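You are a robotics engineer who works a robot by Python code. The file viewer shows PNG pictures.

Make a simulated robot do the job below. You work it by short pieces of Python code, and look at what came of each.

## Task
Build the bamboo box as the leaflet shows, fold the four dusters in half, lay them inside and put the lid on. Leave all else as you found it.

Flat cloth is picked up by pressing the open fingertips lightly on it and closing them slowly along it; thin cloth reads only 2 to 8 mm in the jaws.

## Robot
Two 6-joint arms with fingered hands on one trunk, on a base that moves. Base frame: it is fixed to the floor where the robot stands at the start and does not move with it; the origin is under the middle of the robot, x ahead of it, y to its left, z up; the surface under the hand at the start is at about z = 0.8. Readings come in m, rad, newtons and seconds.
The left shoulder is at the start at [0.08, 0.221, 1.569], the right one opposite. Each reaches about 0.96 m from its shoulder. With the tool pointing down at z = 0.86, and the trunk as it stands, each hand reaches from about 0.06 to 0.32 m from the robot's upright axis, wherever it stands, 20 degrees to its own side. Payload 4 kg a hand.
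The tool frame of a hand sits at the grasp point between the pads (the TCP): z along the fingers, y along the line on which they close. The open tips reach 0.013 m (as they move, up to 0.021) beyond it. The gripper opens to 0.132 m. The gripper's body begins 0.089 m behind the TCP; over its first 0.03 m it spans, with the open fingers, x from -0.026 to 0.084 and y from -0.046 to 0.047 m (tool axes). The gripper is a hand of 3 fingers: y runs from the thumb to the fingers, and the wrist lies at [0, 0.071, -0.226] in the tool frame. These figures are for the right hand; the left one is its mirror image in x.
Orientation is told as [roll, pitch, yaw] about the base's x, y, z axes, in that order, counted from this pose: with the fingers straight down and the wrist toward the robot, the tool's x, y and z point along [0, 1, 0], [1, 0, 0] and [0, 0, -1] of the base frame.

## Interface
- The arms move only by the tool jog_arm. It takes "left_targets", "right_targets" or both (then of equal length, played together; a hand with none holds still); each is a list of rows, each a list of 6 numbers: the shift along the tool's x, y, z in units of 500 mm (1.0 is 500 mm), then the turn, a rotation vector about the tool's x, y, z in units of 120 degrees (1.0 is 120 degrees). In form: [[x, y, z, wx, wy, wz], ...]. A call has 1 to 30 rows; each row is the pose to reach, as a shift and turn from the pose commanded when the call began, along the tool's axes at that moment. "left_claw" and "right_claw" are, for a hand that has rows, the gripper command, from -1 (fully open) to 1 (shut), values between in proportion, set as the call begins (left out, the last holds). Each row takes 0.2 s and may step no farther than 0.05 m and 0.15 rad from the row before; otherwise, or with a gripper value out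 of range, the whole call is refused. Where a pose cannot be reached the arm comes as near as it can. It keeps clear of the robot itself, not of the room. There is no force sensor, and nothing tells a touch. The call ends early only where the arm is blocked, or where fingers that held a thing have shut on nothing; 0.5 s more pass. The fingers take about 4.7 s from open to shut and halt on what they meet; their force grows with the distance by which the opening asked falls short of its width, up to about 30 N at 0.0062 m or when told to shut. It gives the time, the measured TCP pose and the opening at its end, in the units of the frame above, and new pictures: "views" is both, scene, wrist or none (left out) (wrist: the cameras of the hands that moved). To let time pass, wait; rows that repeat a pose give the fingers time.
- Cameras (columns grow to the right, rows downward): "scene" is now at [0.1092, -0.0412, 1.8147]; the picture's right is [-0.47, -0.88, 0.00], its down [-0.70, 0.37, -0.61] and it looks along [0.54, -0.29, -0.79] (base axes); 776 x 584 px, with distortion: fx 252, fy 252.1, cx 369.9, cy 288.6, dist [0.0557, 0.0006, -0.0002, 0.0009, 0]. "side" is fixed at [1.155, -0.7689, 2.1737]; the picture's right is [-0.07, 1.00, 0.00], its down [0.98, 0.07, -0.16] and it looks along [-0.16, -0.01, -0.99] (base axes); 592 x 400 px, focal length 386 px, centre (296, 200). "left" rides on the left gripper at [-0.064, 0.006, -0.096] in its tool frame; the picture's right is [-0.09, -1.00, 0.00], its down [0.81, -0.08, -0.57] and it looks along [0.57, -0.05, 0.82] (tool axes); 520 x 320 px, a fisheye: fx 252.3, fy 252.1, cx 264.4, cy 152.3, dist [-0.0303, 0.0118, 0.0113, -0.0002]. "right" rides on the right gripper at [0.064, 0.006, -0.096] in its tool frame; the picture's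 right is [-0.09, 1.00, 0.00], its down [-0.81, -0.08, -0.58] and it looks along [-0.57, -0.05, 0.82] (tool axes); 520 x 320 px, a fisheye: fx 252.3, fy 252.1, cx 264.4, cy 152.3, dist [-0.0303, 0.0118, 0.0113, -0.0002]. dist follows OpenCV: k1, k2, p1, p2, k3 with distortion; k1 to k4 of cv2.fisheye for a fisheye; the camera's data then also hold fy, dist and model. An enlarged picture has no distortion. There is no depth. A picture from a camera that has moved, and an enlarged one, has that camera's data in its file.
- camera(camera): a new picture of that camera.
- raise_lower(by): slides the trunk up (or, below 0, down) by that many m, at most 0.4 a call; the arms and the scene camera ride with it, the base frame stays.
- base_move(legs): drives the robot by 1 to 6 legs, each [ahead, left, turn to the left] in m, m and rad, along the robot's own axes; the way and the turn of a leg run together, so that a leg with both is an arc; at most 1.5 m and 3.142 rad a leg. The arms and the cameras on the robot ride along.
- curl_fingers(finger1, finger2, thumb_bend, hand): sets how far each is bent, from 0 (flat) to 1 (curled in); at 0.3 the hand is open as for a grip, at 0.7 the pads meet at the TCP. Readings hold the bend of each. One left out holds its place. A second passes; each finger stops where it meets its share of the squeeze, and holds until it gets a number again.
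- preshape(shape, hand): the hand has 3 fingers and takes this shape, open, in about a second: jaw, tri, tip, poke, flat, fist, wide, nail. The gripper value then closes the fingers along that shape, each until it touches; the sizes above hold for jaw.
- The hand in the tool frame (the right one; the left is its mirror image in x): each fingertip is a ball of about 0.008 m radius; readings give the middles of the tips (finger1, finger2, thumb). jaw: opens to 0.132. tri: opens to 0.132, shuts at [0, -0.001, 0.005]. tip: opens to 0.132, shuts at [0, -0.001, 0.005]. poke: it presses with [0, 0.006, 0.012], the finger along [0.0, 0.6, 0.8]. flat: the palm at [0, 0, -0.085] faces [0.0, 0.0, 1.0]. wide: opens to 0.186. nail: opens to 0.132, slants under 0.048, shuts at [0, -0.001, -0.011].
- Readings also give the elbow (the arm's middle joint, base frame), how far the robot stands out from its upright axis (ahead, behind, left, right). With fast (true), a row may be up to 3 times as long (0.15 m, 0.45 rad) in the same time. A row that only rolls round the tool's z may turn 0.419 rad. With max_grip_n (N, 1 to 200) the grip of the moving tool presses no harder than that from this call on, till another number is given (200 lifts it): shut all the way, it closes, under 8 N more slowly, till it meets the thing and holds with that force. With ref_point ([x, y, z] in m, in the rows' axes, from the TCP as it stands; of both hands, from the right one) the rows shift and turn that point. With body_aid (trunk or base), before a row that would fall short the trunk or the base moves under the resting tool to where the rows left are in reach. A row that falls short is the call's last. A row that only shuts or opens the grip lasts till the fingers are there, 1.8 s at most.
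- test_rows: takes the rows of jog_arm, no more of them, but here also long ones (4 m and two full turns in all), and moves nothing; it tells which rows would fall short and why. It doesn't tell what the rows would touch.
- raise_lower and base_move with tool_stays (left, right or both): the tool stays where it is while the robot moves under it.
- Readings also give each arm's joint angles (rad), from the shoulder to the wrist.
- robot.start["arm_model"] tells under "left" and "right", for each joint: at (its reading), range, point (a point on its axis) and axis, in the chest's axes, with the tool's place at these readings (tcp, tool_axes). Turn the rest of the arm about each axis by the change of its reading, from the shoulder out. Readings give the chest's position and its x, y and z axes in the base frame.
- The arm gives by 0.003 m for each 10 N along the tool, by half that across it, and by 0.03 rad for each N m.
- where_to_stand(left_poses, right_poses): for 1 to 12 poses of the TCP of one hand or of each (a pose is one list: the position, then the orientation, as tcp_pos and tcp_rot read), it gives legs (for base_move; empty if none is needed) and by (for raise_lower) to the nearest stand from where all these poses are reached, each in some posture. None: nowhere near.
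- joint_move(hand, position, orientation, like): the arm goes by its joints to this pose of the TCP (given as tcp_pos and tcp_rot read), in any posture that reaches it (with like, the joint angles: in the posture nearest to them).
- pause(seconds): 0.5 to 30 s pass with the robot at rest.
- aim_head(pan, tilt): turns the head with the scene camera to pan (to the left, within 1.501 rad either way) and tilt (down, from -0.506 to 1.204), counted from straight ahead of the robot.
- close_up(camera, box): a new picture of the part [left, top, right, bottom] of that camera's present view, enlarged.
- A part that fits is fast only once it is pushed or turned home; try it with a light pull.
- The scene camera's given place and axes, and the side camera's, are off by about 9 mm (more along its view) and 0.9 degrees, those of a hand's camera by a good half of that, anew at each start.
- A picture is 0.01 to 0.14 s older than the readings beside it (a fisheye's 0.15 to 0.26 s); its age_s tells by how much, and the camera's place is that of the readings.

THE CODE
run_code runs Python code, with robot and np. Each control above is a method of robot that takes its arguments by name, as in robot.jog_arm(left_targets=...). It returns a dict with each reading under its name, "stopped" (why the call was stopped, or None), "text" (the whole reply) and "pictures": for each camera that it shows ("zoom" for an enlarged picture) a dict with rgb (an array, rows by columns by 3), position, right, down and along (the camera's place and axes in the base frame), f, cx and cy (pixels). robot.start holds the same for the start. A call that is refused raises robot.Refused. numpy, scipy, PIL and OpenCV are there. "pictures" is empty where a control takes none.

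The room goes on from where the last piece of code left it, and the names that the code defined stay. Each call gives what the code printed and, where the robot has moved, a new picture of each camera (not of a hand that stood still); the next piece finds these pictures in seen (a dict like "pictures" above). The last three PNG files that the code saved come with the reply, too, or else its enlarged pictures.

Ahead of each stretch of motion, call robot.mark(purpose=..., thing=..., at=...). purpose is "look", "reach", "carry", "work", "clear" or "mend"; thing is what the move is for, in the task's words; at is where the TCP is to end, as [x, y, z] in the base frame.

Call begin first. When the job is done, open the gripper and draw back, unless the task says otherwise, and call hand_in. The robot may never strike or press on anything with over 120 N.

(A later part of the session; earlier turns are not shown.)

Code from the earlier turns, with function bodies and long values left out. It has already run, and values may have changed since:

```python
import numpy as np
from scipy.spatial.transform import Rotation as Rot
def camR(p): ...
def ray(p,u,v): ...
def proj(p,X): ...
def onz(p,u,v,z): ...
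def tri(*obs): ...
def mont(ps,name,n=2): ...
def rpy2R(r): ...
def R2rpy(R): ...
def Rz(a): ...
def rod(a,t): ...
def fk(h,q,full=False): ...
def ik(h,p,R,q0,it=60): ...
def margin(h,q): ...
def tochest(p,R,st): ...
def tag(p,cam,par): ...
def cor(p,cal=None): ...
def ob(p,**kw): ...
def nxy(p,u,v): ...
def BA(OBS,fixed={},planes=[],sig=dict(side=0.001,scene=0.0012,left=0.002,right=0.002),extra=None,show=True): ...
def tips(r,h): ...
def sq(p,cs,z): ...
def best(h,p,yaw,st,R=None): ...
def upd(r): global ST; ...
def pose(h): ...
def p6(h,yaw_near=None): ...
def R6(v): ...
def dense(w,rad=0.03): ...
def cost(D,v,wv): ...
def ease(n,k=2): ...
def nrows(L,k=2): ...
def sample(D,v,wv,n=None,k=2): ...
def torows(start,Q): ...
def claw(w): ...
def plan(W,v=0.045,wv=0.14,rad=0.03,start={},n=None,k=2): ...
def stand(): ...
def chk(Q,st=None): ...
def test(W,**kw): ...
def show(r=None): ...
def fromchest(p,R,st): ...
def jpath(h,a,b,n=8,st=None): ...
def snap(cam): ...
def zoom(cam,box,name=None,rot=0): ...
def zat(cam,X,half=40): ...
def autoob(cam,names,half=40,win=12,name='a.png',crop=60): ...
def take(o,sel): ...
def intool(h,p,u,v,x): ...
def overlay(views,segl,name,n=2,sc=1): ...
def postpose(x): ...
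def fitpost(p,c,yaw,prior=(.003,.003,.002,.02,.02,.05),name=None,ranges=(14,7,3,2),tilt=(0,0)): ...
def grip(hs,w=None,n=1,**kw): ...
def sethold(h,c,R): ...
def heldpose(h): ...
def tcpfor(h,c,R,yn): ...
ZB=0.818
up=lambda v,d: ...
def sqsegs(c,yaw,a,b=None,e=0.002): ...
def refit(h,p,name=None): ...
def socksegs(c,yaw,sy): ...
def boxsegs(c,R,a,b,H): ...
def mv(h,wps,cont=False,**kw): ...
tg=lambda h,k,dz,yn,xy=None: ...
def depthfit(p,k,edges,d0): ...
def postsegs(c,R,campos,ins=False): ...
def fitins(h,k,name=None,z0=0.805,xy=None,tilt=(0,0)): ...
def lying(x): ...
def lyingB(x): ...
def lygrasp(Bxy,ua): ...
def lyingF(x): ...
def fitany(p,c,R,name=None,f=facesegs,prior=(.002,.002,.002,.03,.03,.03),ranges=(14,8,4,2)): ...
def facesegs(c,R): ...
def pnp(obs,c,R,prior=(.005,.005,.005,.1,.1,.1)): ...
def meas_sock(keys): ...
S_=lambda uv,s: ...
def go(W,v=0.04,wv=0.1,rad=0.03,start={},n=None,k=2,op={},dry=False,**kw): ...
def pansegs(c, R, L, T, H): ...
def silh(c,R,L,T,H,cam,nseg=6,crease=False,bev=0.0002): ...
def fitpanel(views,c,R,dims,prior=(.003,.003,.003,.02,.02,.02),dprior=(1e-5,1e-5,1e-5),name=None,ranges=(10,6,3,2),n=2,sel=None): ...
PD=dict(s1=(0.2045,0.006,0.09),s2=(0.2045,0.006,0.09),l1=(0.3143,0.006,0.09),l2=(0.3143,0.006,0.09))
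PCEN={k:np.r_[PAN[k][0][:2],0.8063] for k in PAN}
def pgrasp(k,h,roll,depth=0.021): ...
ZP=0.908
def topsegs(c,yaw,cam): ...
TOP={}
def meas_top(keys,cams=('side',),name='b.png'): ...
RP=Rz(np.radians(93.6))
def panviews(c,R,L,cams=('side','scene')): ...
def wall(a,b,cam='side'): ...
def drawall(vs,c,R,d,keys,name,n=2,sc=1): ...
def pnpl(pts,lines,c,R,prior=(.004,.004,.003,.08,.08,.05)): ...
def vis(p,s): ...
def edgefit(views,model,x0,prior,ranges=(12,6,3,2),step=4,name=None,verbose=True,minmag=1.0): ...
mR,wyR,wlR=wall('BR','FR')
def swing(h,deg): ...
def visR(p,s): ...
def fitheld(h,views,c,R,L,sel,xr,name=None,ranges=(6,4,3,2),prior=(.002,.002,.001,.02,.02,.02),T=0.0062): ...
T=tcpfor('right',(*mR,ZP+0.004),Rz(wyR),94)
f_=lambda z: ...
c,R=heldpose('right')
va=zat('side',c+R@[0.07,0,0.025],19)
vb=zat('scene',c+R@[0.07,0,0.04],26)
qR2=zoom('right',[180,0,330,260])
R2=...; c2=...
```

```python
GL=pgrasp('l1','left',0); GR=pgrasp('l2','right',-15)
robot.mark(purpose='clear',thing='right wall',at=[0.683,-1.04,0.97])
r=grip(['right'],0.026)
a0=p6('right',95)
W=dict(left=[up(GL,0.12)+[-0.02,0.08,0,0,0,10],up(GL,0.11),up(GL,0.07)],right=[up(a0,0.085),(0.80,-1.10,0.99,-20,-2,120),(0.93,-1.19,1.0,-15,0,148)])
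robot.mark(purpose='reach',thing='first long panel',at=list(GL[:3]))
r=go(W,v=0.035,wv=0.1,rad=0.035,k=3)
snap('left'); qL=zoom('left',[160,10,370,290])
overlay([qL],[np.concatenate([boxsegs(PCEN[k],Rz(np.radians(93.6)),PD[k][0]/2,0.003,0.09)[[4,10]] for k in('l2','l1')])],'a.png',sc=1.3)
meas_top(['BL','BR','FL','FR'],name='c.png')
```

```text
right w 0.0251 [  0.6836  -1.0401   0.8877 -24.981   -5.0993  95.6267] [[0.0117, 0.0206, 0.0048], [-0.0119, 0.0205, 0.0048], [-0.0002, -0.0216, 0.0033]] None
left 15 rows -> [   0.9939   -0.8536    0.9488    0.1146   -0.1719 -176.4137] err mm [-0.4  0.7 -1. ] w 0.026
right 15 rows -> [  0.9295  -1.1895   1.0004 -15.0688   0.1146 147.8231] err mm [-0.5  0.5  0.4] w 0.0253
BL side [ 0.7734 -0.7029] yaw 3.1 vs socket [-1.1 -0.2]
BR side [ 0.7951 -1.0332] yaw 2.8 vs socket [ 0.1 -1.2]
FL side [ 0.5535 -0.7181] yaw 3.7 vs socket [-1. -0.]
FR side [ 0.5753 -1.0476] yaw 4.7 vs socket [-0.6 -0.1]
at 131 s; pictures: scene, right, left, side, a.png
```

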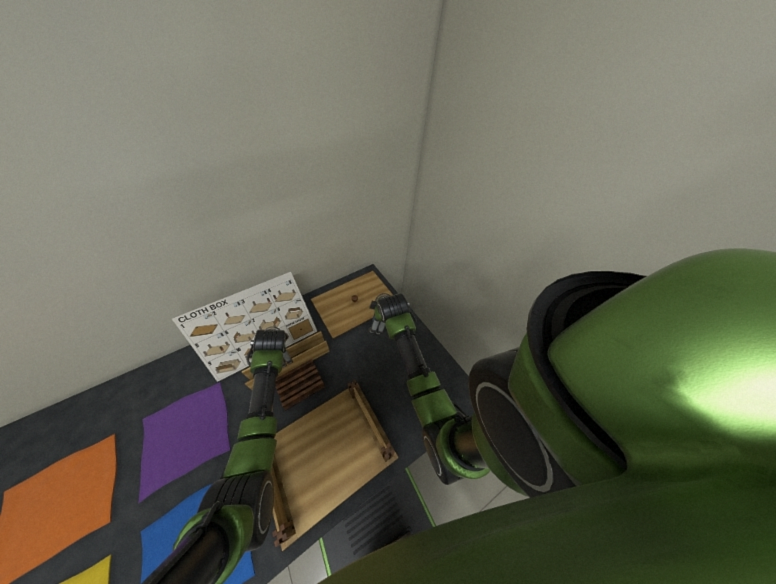

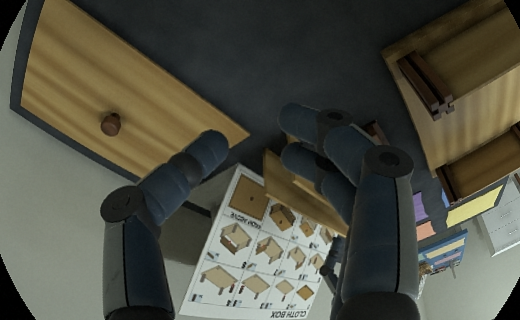

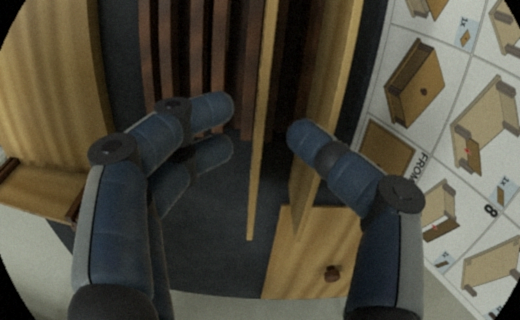

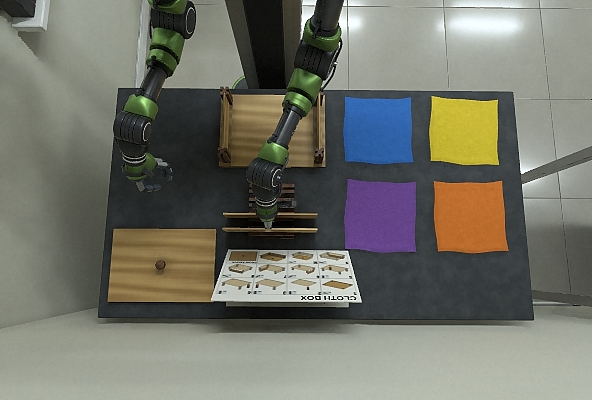

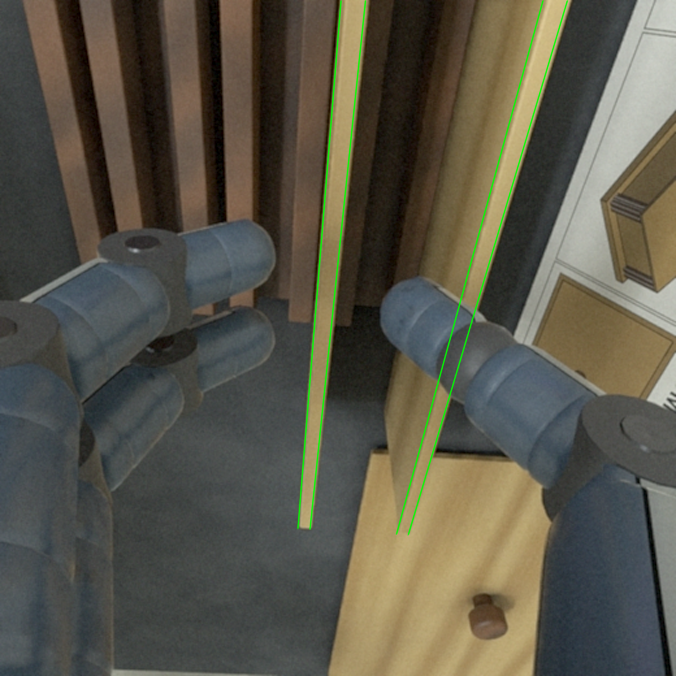

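```python
r=mv('left',[up(GL,0.04),GL],v=0.018)
r=grip(['left'],max_grip_n=16)
snap('side');snap('scene'); vs=panviews(PCEN['l1'],RP,0.3143)
c,R,d=fitpanel([vs[0],vs[1],vs[3]],PCEN['l1'],RP,PD['l1'],prior=(.001,.001,.001,.005,.005,.005),sel=lambda p,s:abs(s[:,0]).min()>0.11,ranges=(6,4,3,2)); sethold('left',c,R)
sethold('left',*swing('left',2.6))
mB,wyB,wlB=wall('BL','BR'); print(mB,np.degrees(wyB),wlB)
T=tcpfor('left',(*mB,ZP+0.010),Rz(wyB),-176); a0=p6('left',-176); print(T)
robot.mark(purpose='carry',thing='first long panel to the back side',at=list(T[:3]))
r=go(dict(left=[up(a0,0.135),up(T,0.022),T]),v=0.028,wv=0.1,rad=[0.025,0.015],k=3)
snap('left');snap('side');snap('scene'); c,R=heldpose('left')
vs=panviews(c-[0,0,0.01],R,0.3143)
drawall(vs,c,R,PD['l1'],['BL','BR'],'a.png')
```

```text
left 6 rows -> [   0.9941   -0.8542    0.8796   -0.4011    0.     -176.4137] err mm [-0.2  0.1 -0.2] w 0.026
left w 0.0031 [   0.9938   -0.8542    0.879    -0.2865    0.     -176.4137] [[-0.0119, 0.0083, 0.0048], [0.0119, 0.0077, 0.0053], [0.0, -0.0095, 0.0021]] None
edgefit n 124 med |r| px 0.64 inl 0.57
panel c [ 0.9948 -0.8542  0.8063] yaw 93.45 slope 0.01 lean 0.36 dims [0.3143 0.006  0.09  ]
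[ 0.7843 -0.8681] 93.75824728092552 0.3310503301680727
[   0.7839   -0.868     0.9907   -0.2794   -2.9572 -176.0919]
left 16 rows -> [   0.7842   -0.8678    0.9912   -0.1719   -2.9794 -176.4137] err mm [0.3 0.2 0.5] w 0.0026
at 138 s; pictures: scene, left, side, a.png
```

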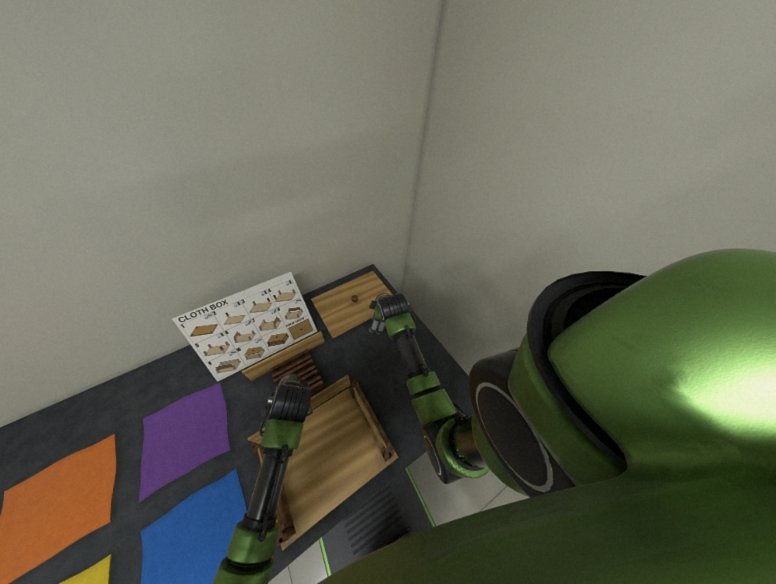

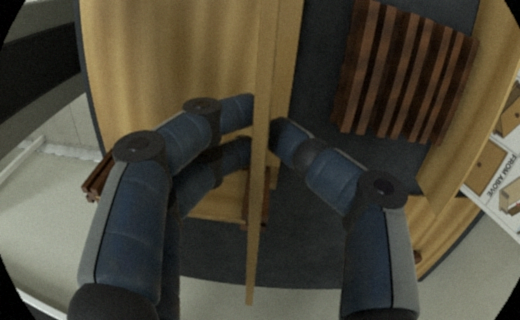

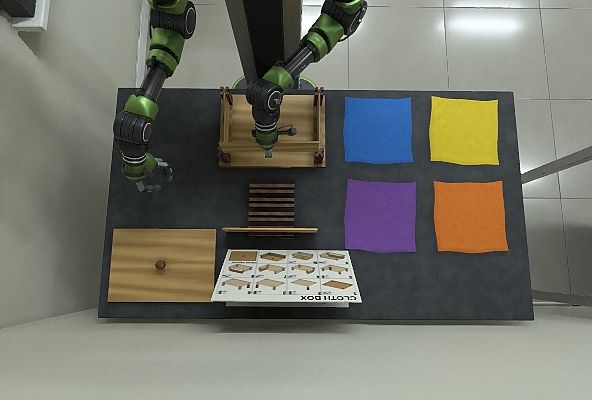

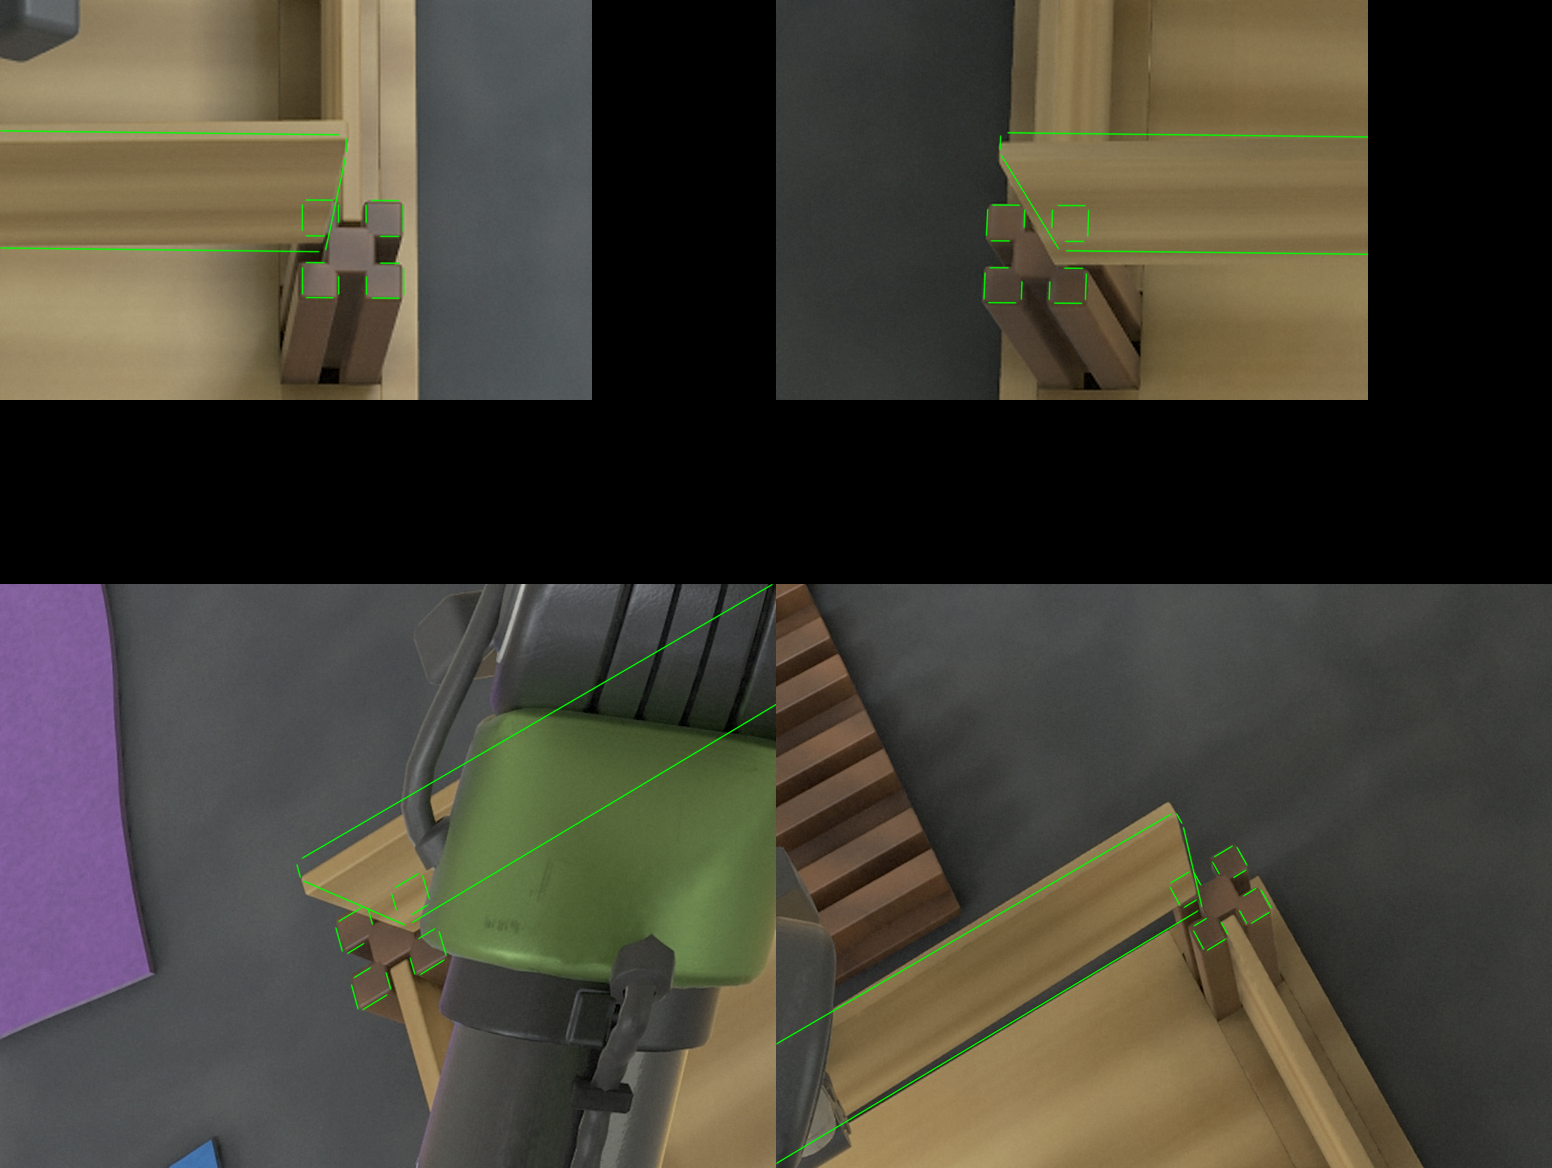

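```python
def visB(p,s):
    if p is vs[2]: return s[:,0].min()>0.12 and s[:,2].max()>0.05
    if p is vs[3]: return s[:,0].max()<-0.05
    return abs(s[:,0]).min()>0.05
c2,R2,d=fitpanel(vs,c+[0.001,0,0],Rz(np.radians(1.3))@R,(0.3143,0.0062,0.09),prior=(.002,.002,.001,.02,.02,.02),ranges=(7,4,3,2),sel=visB)
sethold('left',c2,R2)
T=tcpfor('left',(*mB,ZP+0.004),Rz(wyB),-176); print(T)
robot.mark(purpose='work',thing='slide first long panel into the back grooves',at=list(T[:3]-[0,0,0.094]))
r=mv('left',[T],v=0.005,wv=0.02)
snap('left');snap('side');snap('scene'); c,R=heldpose('left')
vs=panviews(c-[0,0,0.01],R,0.3143)
c2,R2,d=fitpanel(vs,c,R,(0.3143,0.0062,0.09),prior=(.002,.002,.001,.02,.02,.02),ranges=(7,4,3,2),sel=visB)
print(c2+R2@[0.15715,0,0],c2-R2@[0.15715,0,0],TOP['BL','side'],TOP['BR','side'],mB,np.degrees(wyB))
drawall(vs,c2,R2,PD['l1'],['BL','BR'],'a.png')
```

```text
edgefit n 294 med |r| px 0.38 inl 0.91
panel c [ 0.7856 -0.8686  0.919 ] yaw 94.88 slope -0.78 lean 0.88 dims [0.3143 0.0062 0.09  ]
[   0.7841   -0.8681    0.9842   -0.9327   -3.8787 -177.5003]
left 4 rows -> [   0.7842   -0.868     0.9847   -0.6875   -3.8961 -177.2731] err mm [0.1 0.1 0.5] w 0.0026
edgefit n 298 med |r| px 0.41 inl 0.92
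panel c [ 0.7844 -0.8683  0.9124] yaw 94.03 slope -0.22 lean 0.07 dims [0.3143 0.0062 0.09  ]
[ 0.7734 -0.7116  0.9118] [ 0.7955 -1.0251  0.913 ] [ 0.7734 -0.7029] [ 0.7951 -1.0332] [ 0.7843 -0.8681] 93.75824728092552
at 139 s; pictures: scene, left, side, a.png
```

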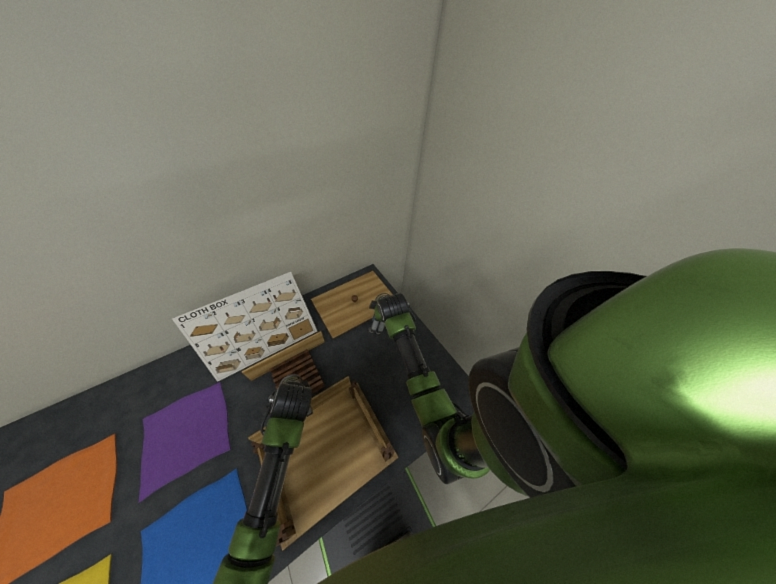

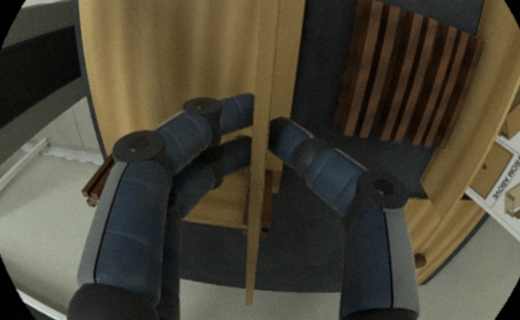

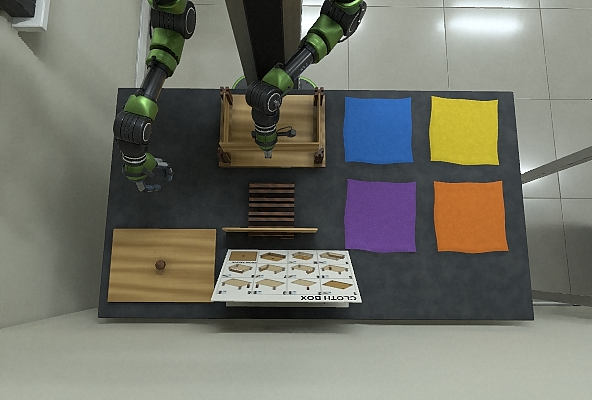

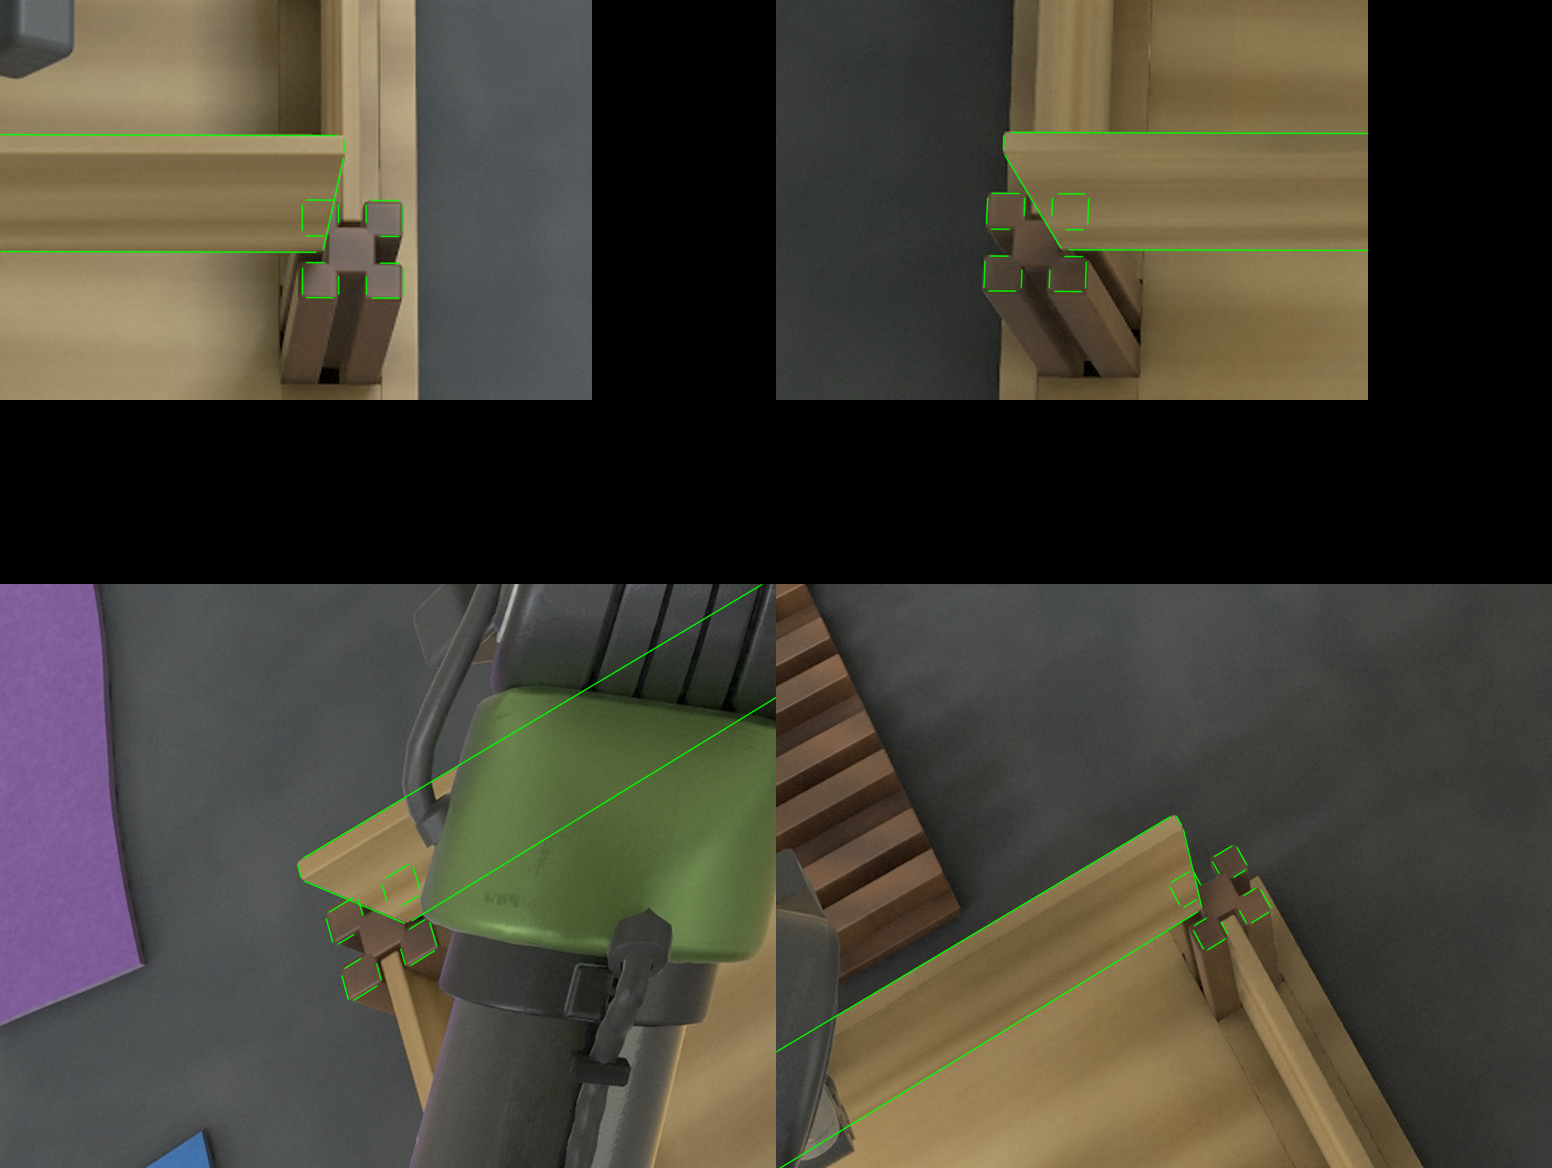

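```python
sethold('left',c2,R2)
f_=lambda z:tcpfor('left',(*mB,z),Rz(wyB),-176)
r=mv('left',[f_(ZP+0.0035),f_(ZP-0.008)],v=0.003,wv=0.004,rad=0.0003)
snap('side');snap('scene'); c,R=heldpose('left')
vs=panviews(c-[0,0,0.0],R,0.3143)
c2,R2,d=fitpanel(vs,c,R,(0.3143,0.0062,0.09),prior=(.002,.002,.001,.02,.02,.02),ranges=(7,4,3,2),sel=lambda p,s:visB(p,s) and(s[:,2].max()>0.05 or abs(s[:,0]).max()<0.13)); print(c)
drawall(vs,c2,R2,PD['l1'],[],'a.png')
```

```text
left 8 rows -> [   0.7848   -0.868     0.9722   -1.0886   -3.7242 -177.7315] err mm [ 0.6  0.  -0.1] w 0.0026
edgefit n 233 med |r| px 0.39 inl 0.93
panel c [ 0.785  -0.8675  0.9002] yaw 93.63 slope 0.50 lean 0.04 dims [0.3143 0.0062 0.09  ]
[ 0.7852 -0.8678  0.8999]
at 141 s; pictures: scene, left, side, a.png
```

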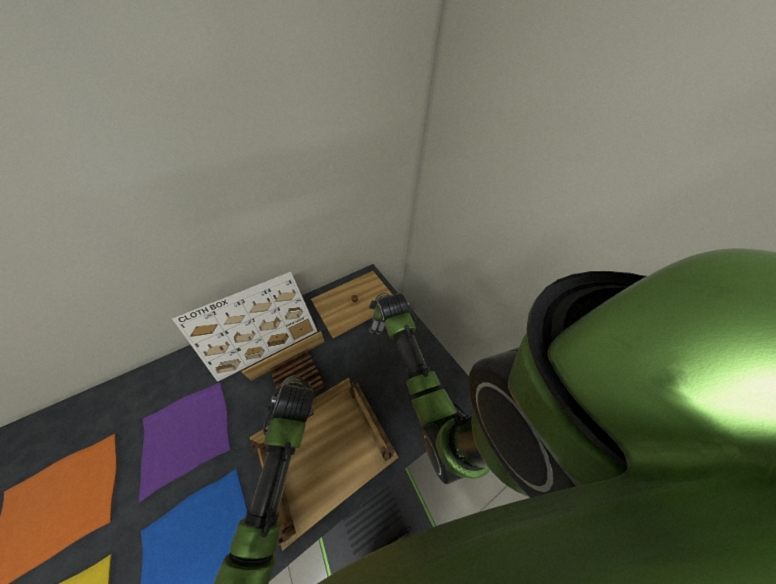

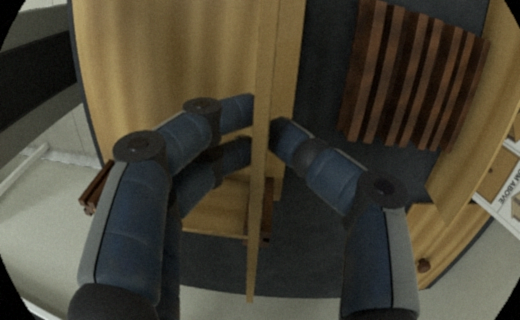

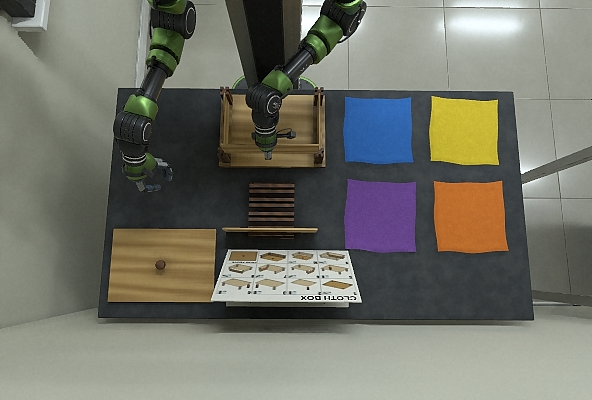

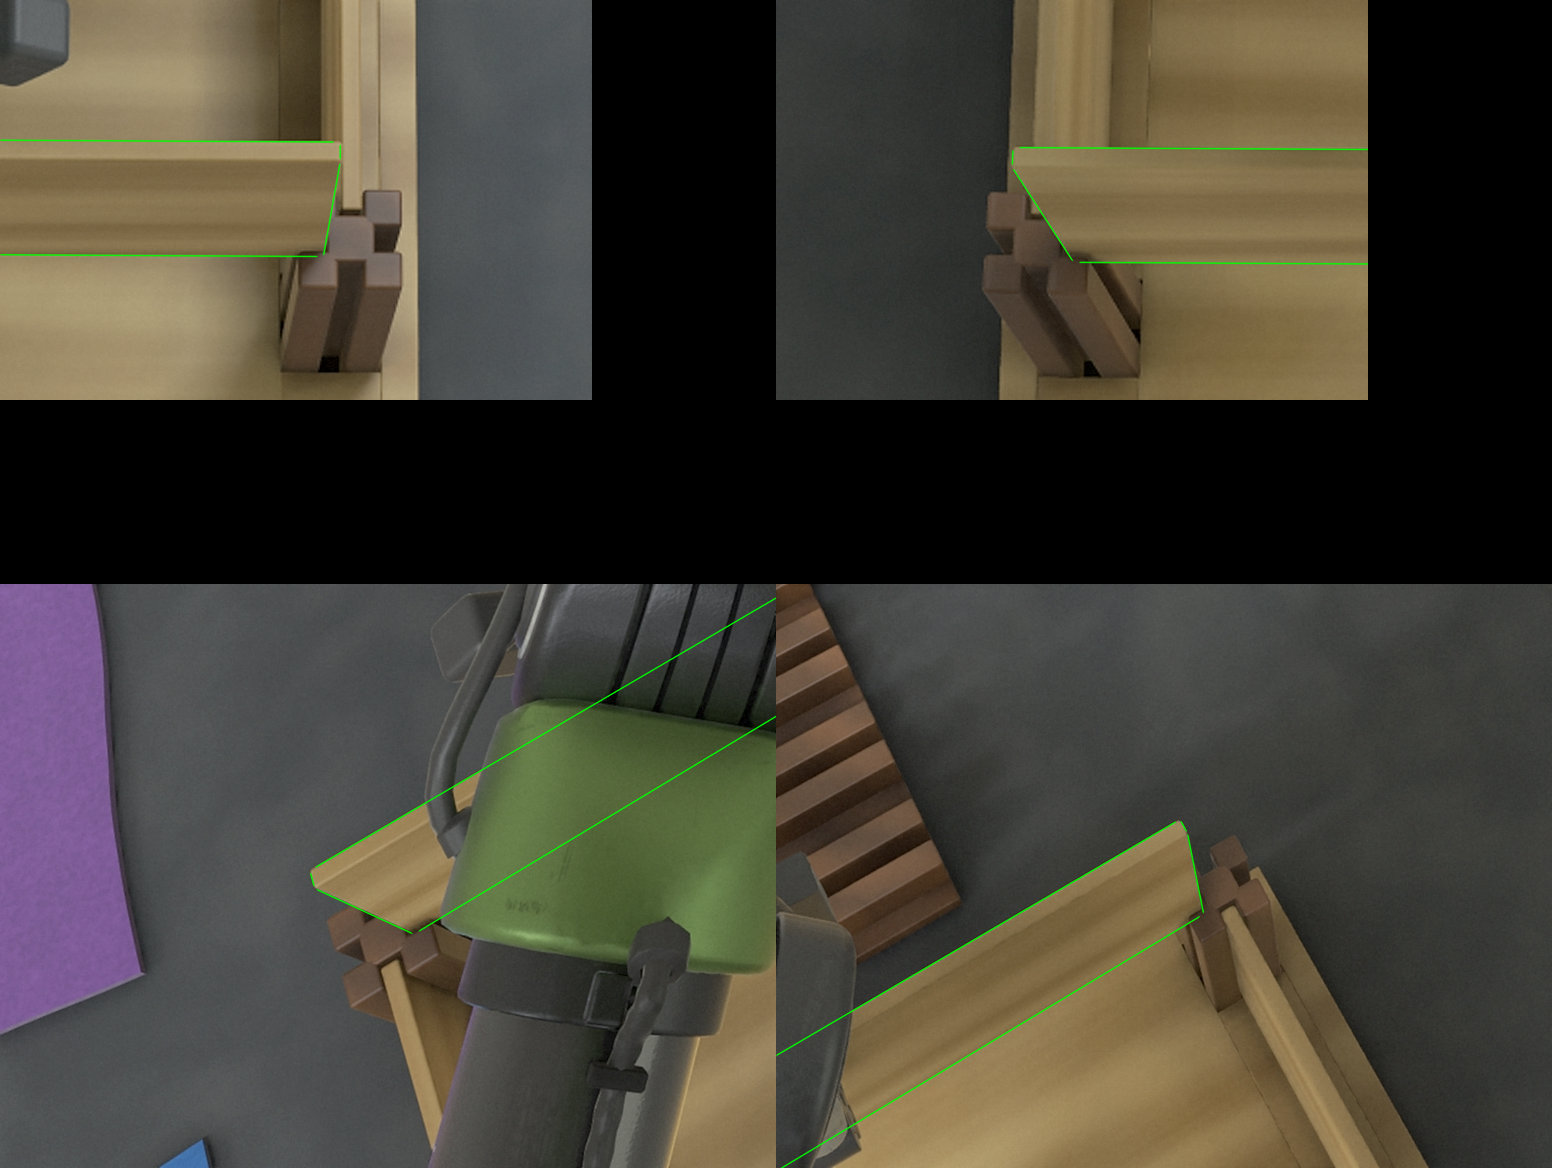

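```python
sethold('left',c2,R2)
r=mv('left',[f_(ZP-0.02),f_(ZB-0.002)],v=0.011,k=3); print(heldpose('left')[0])
snap('side');snap('scene'); c,R=heldpose('left')
vs=panviews(c+[0,0,0.03],R,0.3143)
drawall(vs,c,R,PD['l1'],[],'a.png')
```

```text
left 11 rows -> [   0.7841   -0.8676    0.8906   -0.573    -3.8961 -177.7888] err mm [0.  0.4 2.6] w 0.0026
[ 0.7841 -0.8677  0.8186]
at 144 s; pictures: scene, left, side, a.png
```

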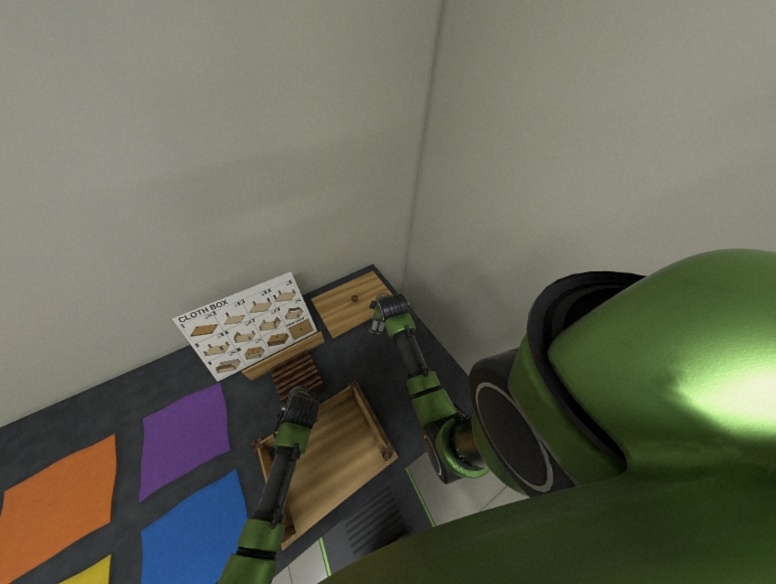

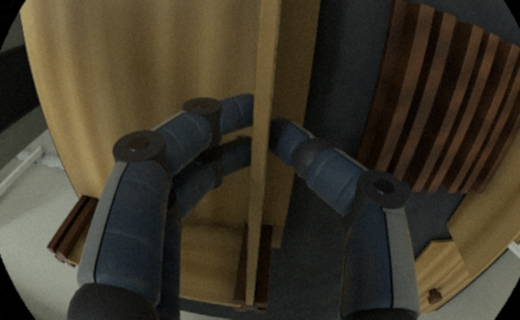

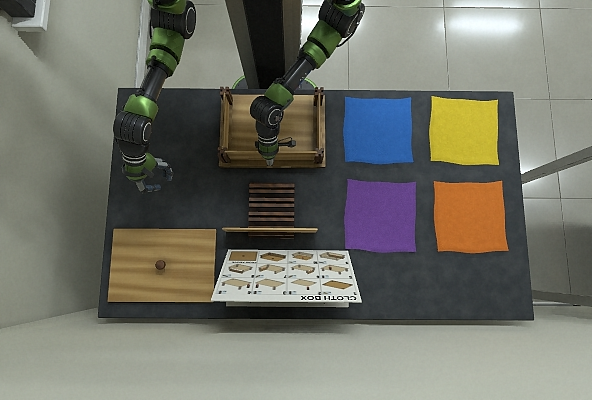

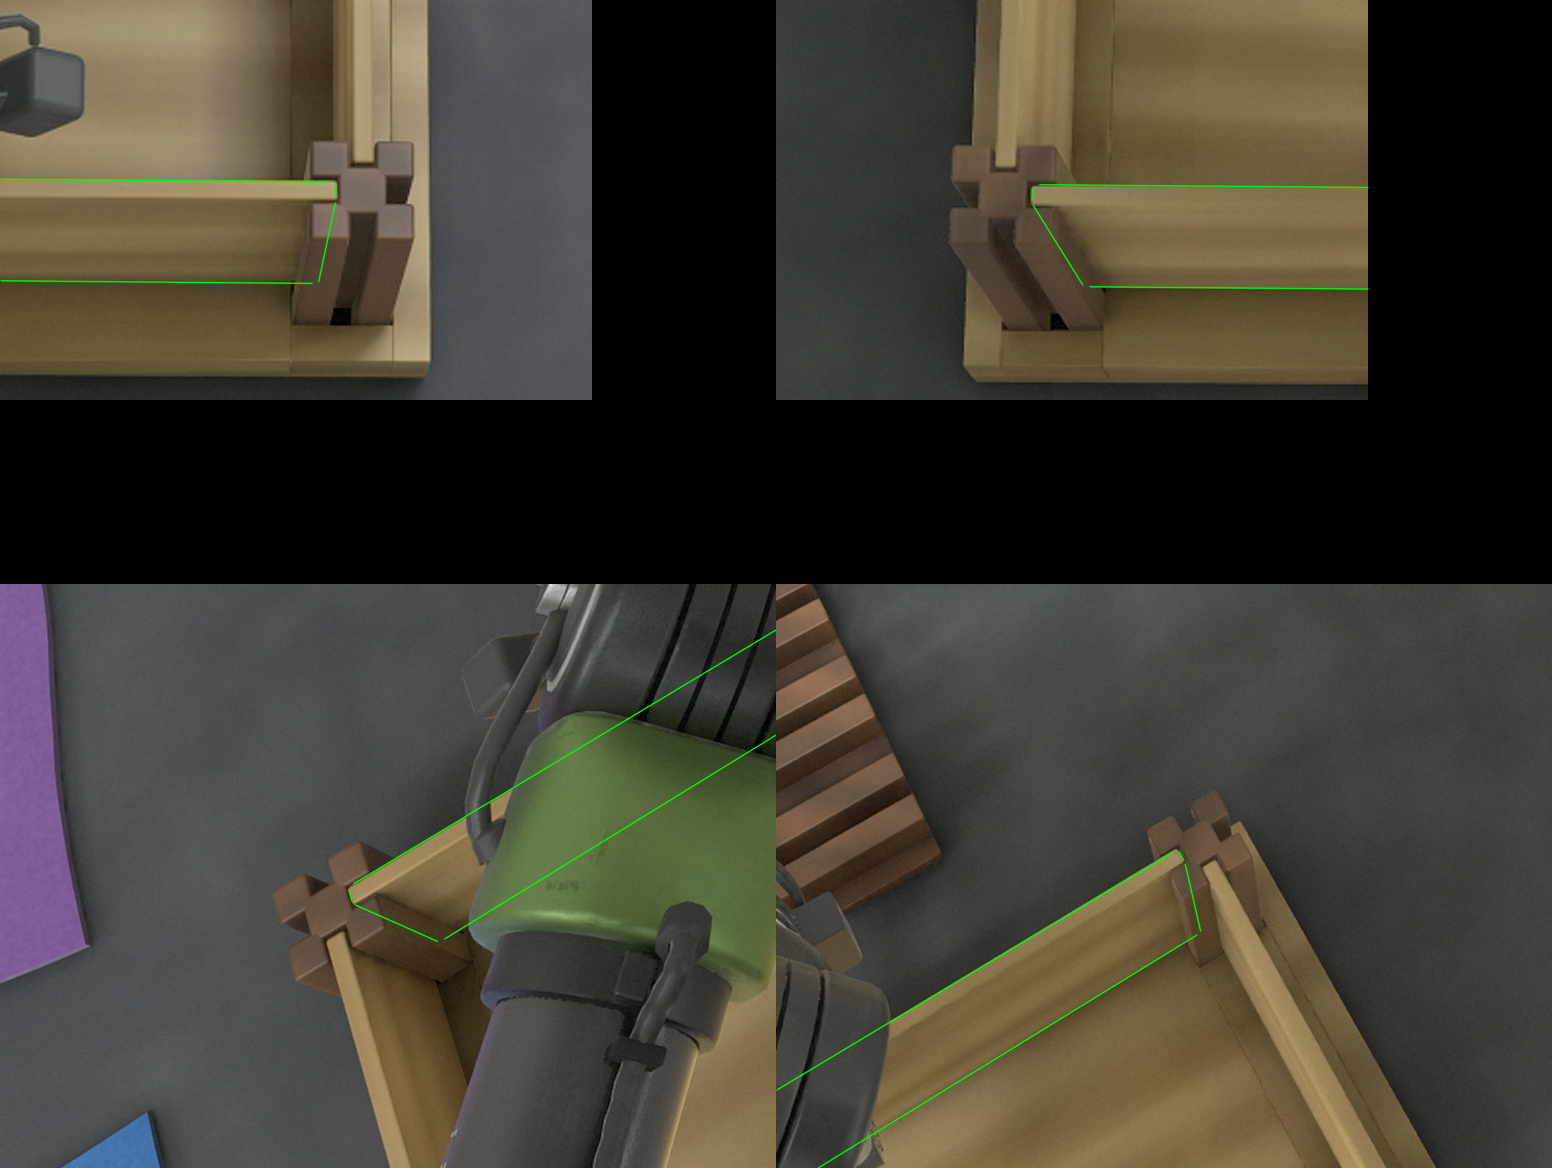

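```python
robot.mark(purpose='clear',thing='back wall',at=[0.784,-0.868,0.97])
r=grip(['left'],0.026)
a0=p6('left',-177)
W=dict(left=[up(a0,0.09),(0.80,-0.70,0.995,0,0,-160),(0.80,-0.50,0.995,0,0,-135)],right=[(0.97,-1.08,1.0,-15,0,165),up(GR,0.11),up(GR,0.07)])
robot.mark(purpose='reach',thing='second long panel',at=list(GR[:3]))
r=go(W,v=0.035,wv=0.1,rad=0.035,k=3)
snap('right'); qR=zoom('right',[150,10,360,290])
overlay([qR],[boxsegs(PCEN['l2'],Rz(np.radians(93.6)),PD['l2'][0]/2,0.003,0.09)[[4,10]]],'a.png',sc=1.3)
meas_top(['FL','FR'],name='c.png')
```

```text
left w 0.026 [   0.7831   -0.8679    0.888    -0.6875   -4.0107 -177.7888] [[-0.0122, 0.0194, 0.005], [0.0115, 0.0208, 0.0042], [-0.0008, -0.0218, 0.0044]] None
left 16 rows -> [   0.798    -0.5       0.9947    0.1146    0.1146 -134.8743] err mm [-2.   0.  -0.3] w 0.026
right 16 rows -> [  1.0423  -0.8509   0.9483 -14.8969  -0.2865 183.8155] err mm [-1.6  1.7 -1.3] w 0.0253
FL side [ 0.5535 -0.7183] yaw 3.7 vs socket [-1.  -0.3]
FR side [ 0.5753 -1.0475] yaw 4.6 vs socket [-0.6 -0. ]
at 150 s; pictures: scene, right, left, side, a.png, c.png
```

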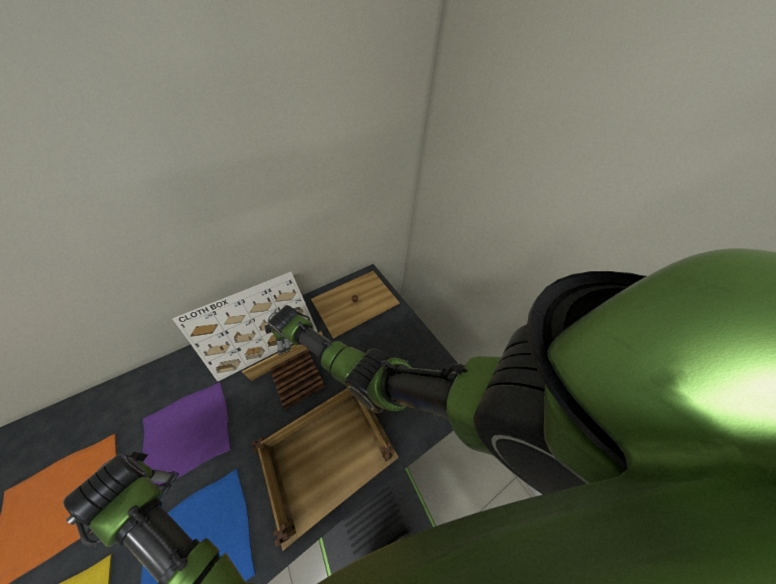

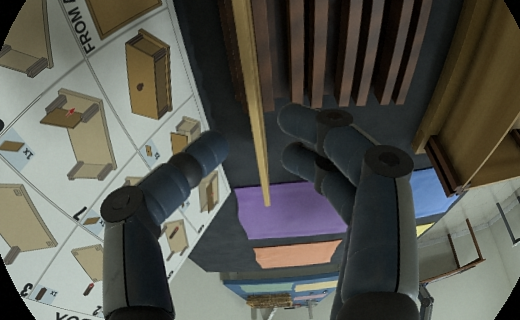

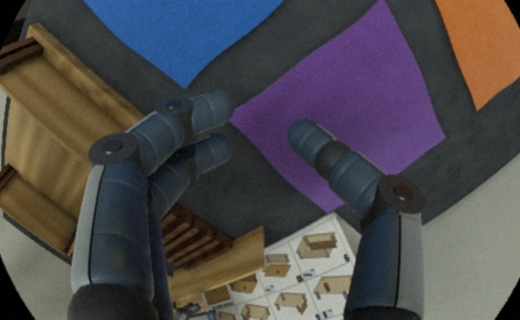

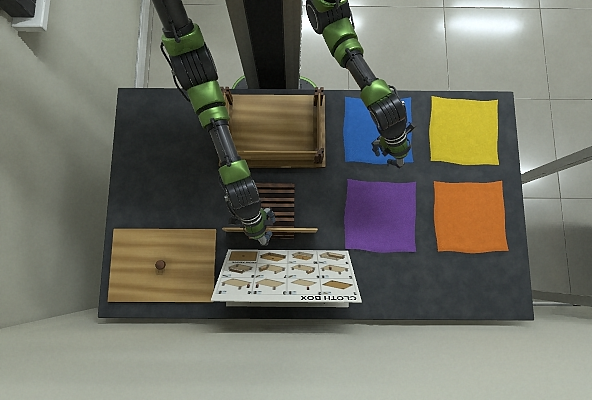

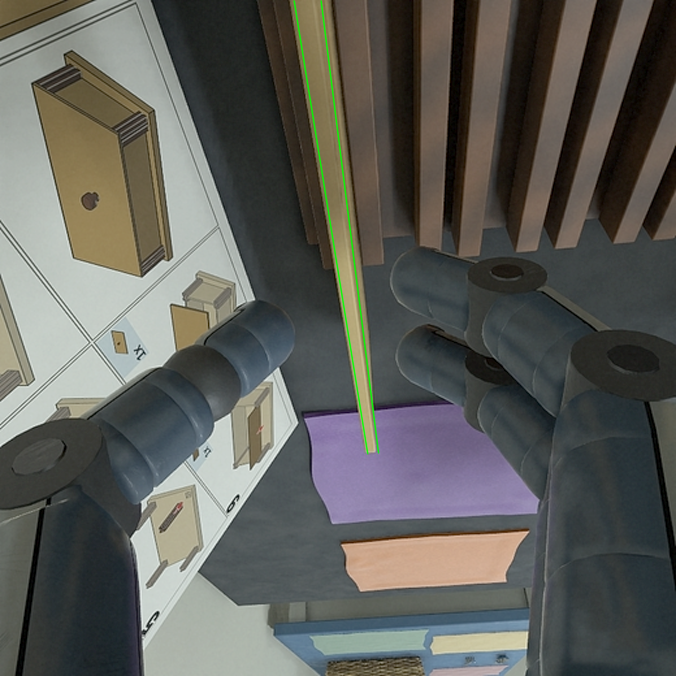

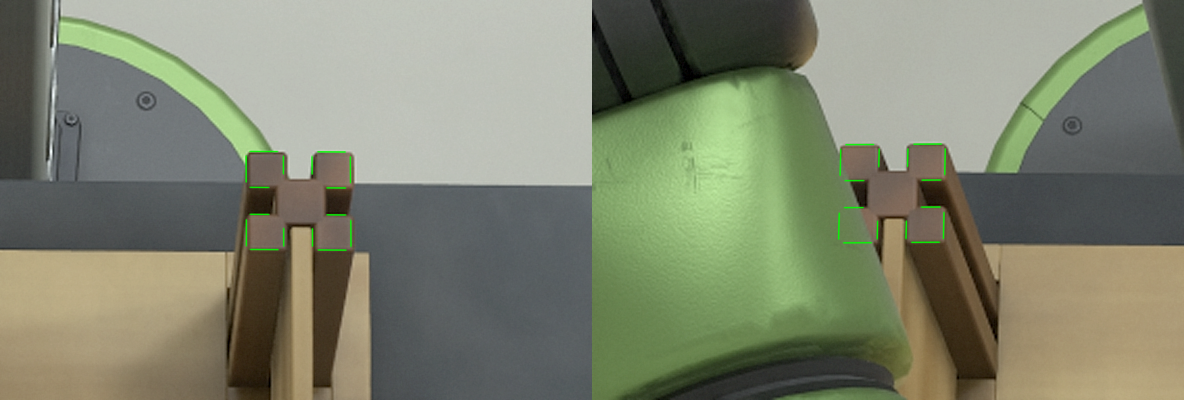

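```python
r=mv('right',[up(GR,0.04),GR],v=0.018)
r=grip(['right'],max_grip_n=14)
snap('side');snap('scene'); vs=panviews(PCEN['l2'],RP,0.3143)
c,R,d=fitpanel([vs[0],vs[1],vs[2]],PCEN['l2'],RP,PD['l2'],prior=(.001,.001,.001,.005,.005,.005),sel=lambda p,s:abs(s[:,0]).min()>0.12,ranges=(6,4,3,2)); sethold('right',c,R)
sethold('right',*swing('right',4.0))
mF,wyF,wlF=wall('FL','FR'); print(mF,np.degrees(wyF),wlF)
T=tcpfor('right',(*mF,ZP+0.012),Rz(wyF),184); a0=p6('right',184); print(T)
robot.mark(purpose='carry',thing='second long panel to the front side',at=list(T[:3]))
r=go(dict(right=[up(a0,0.14),up(T,0.025),T]),v=0.03,wv=0.1,rad=[0.025,0.015],k=3)
snap('right');snap('side');snap('scene'); c,R=heldpose('right')
vs=panviews(c-[0,0,0.01],R,0.3143)
drawall(vs,c,R,PD['l2'],['FL','FR'],'a.png')
```

```text
right 6 rows -> [  1.0451  -0.8521   0.8788 -15.0115   0.2865 183.8728] err mm [ 1.2  0.5 -0.8] w 0.0253
right w 0.0033 [   1.0448   -0.8521    0.8786  -15.0115    0.2292 -176.1272] [[0.0118, 0.0094, 0.004], [-0.0123, 0.0091, 0.0052], [0.0001, -0.0093, 0.003]] None
edgefit n 126 med |r| px 0.43 inl 0.81
panel c [ 1.0453 -0.8515  0.8066] yaw 93.56 slope -0.04 lean 0.46 dims [0.3143 0.006  0.09  ]
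[ 0.5644 -0.8829] 93.77691604088223 0.3299056509286851
[  0.5648  -0.8835   0.992  -15.0902  -4.0891 185.1294]
right 24 rows -> [  0.5641  -0.8828   0.9937 -15.1834  -4.0107 184.9041] err mm [-0.7  0.7  1.7] w 0.0033
at 159 s; pictures: scene, right, side, a.png
```

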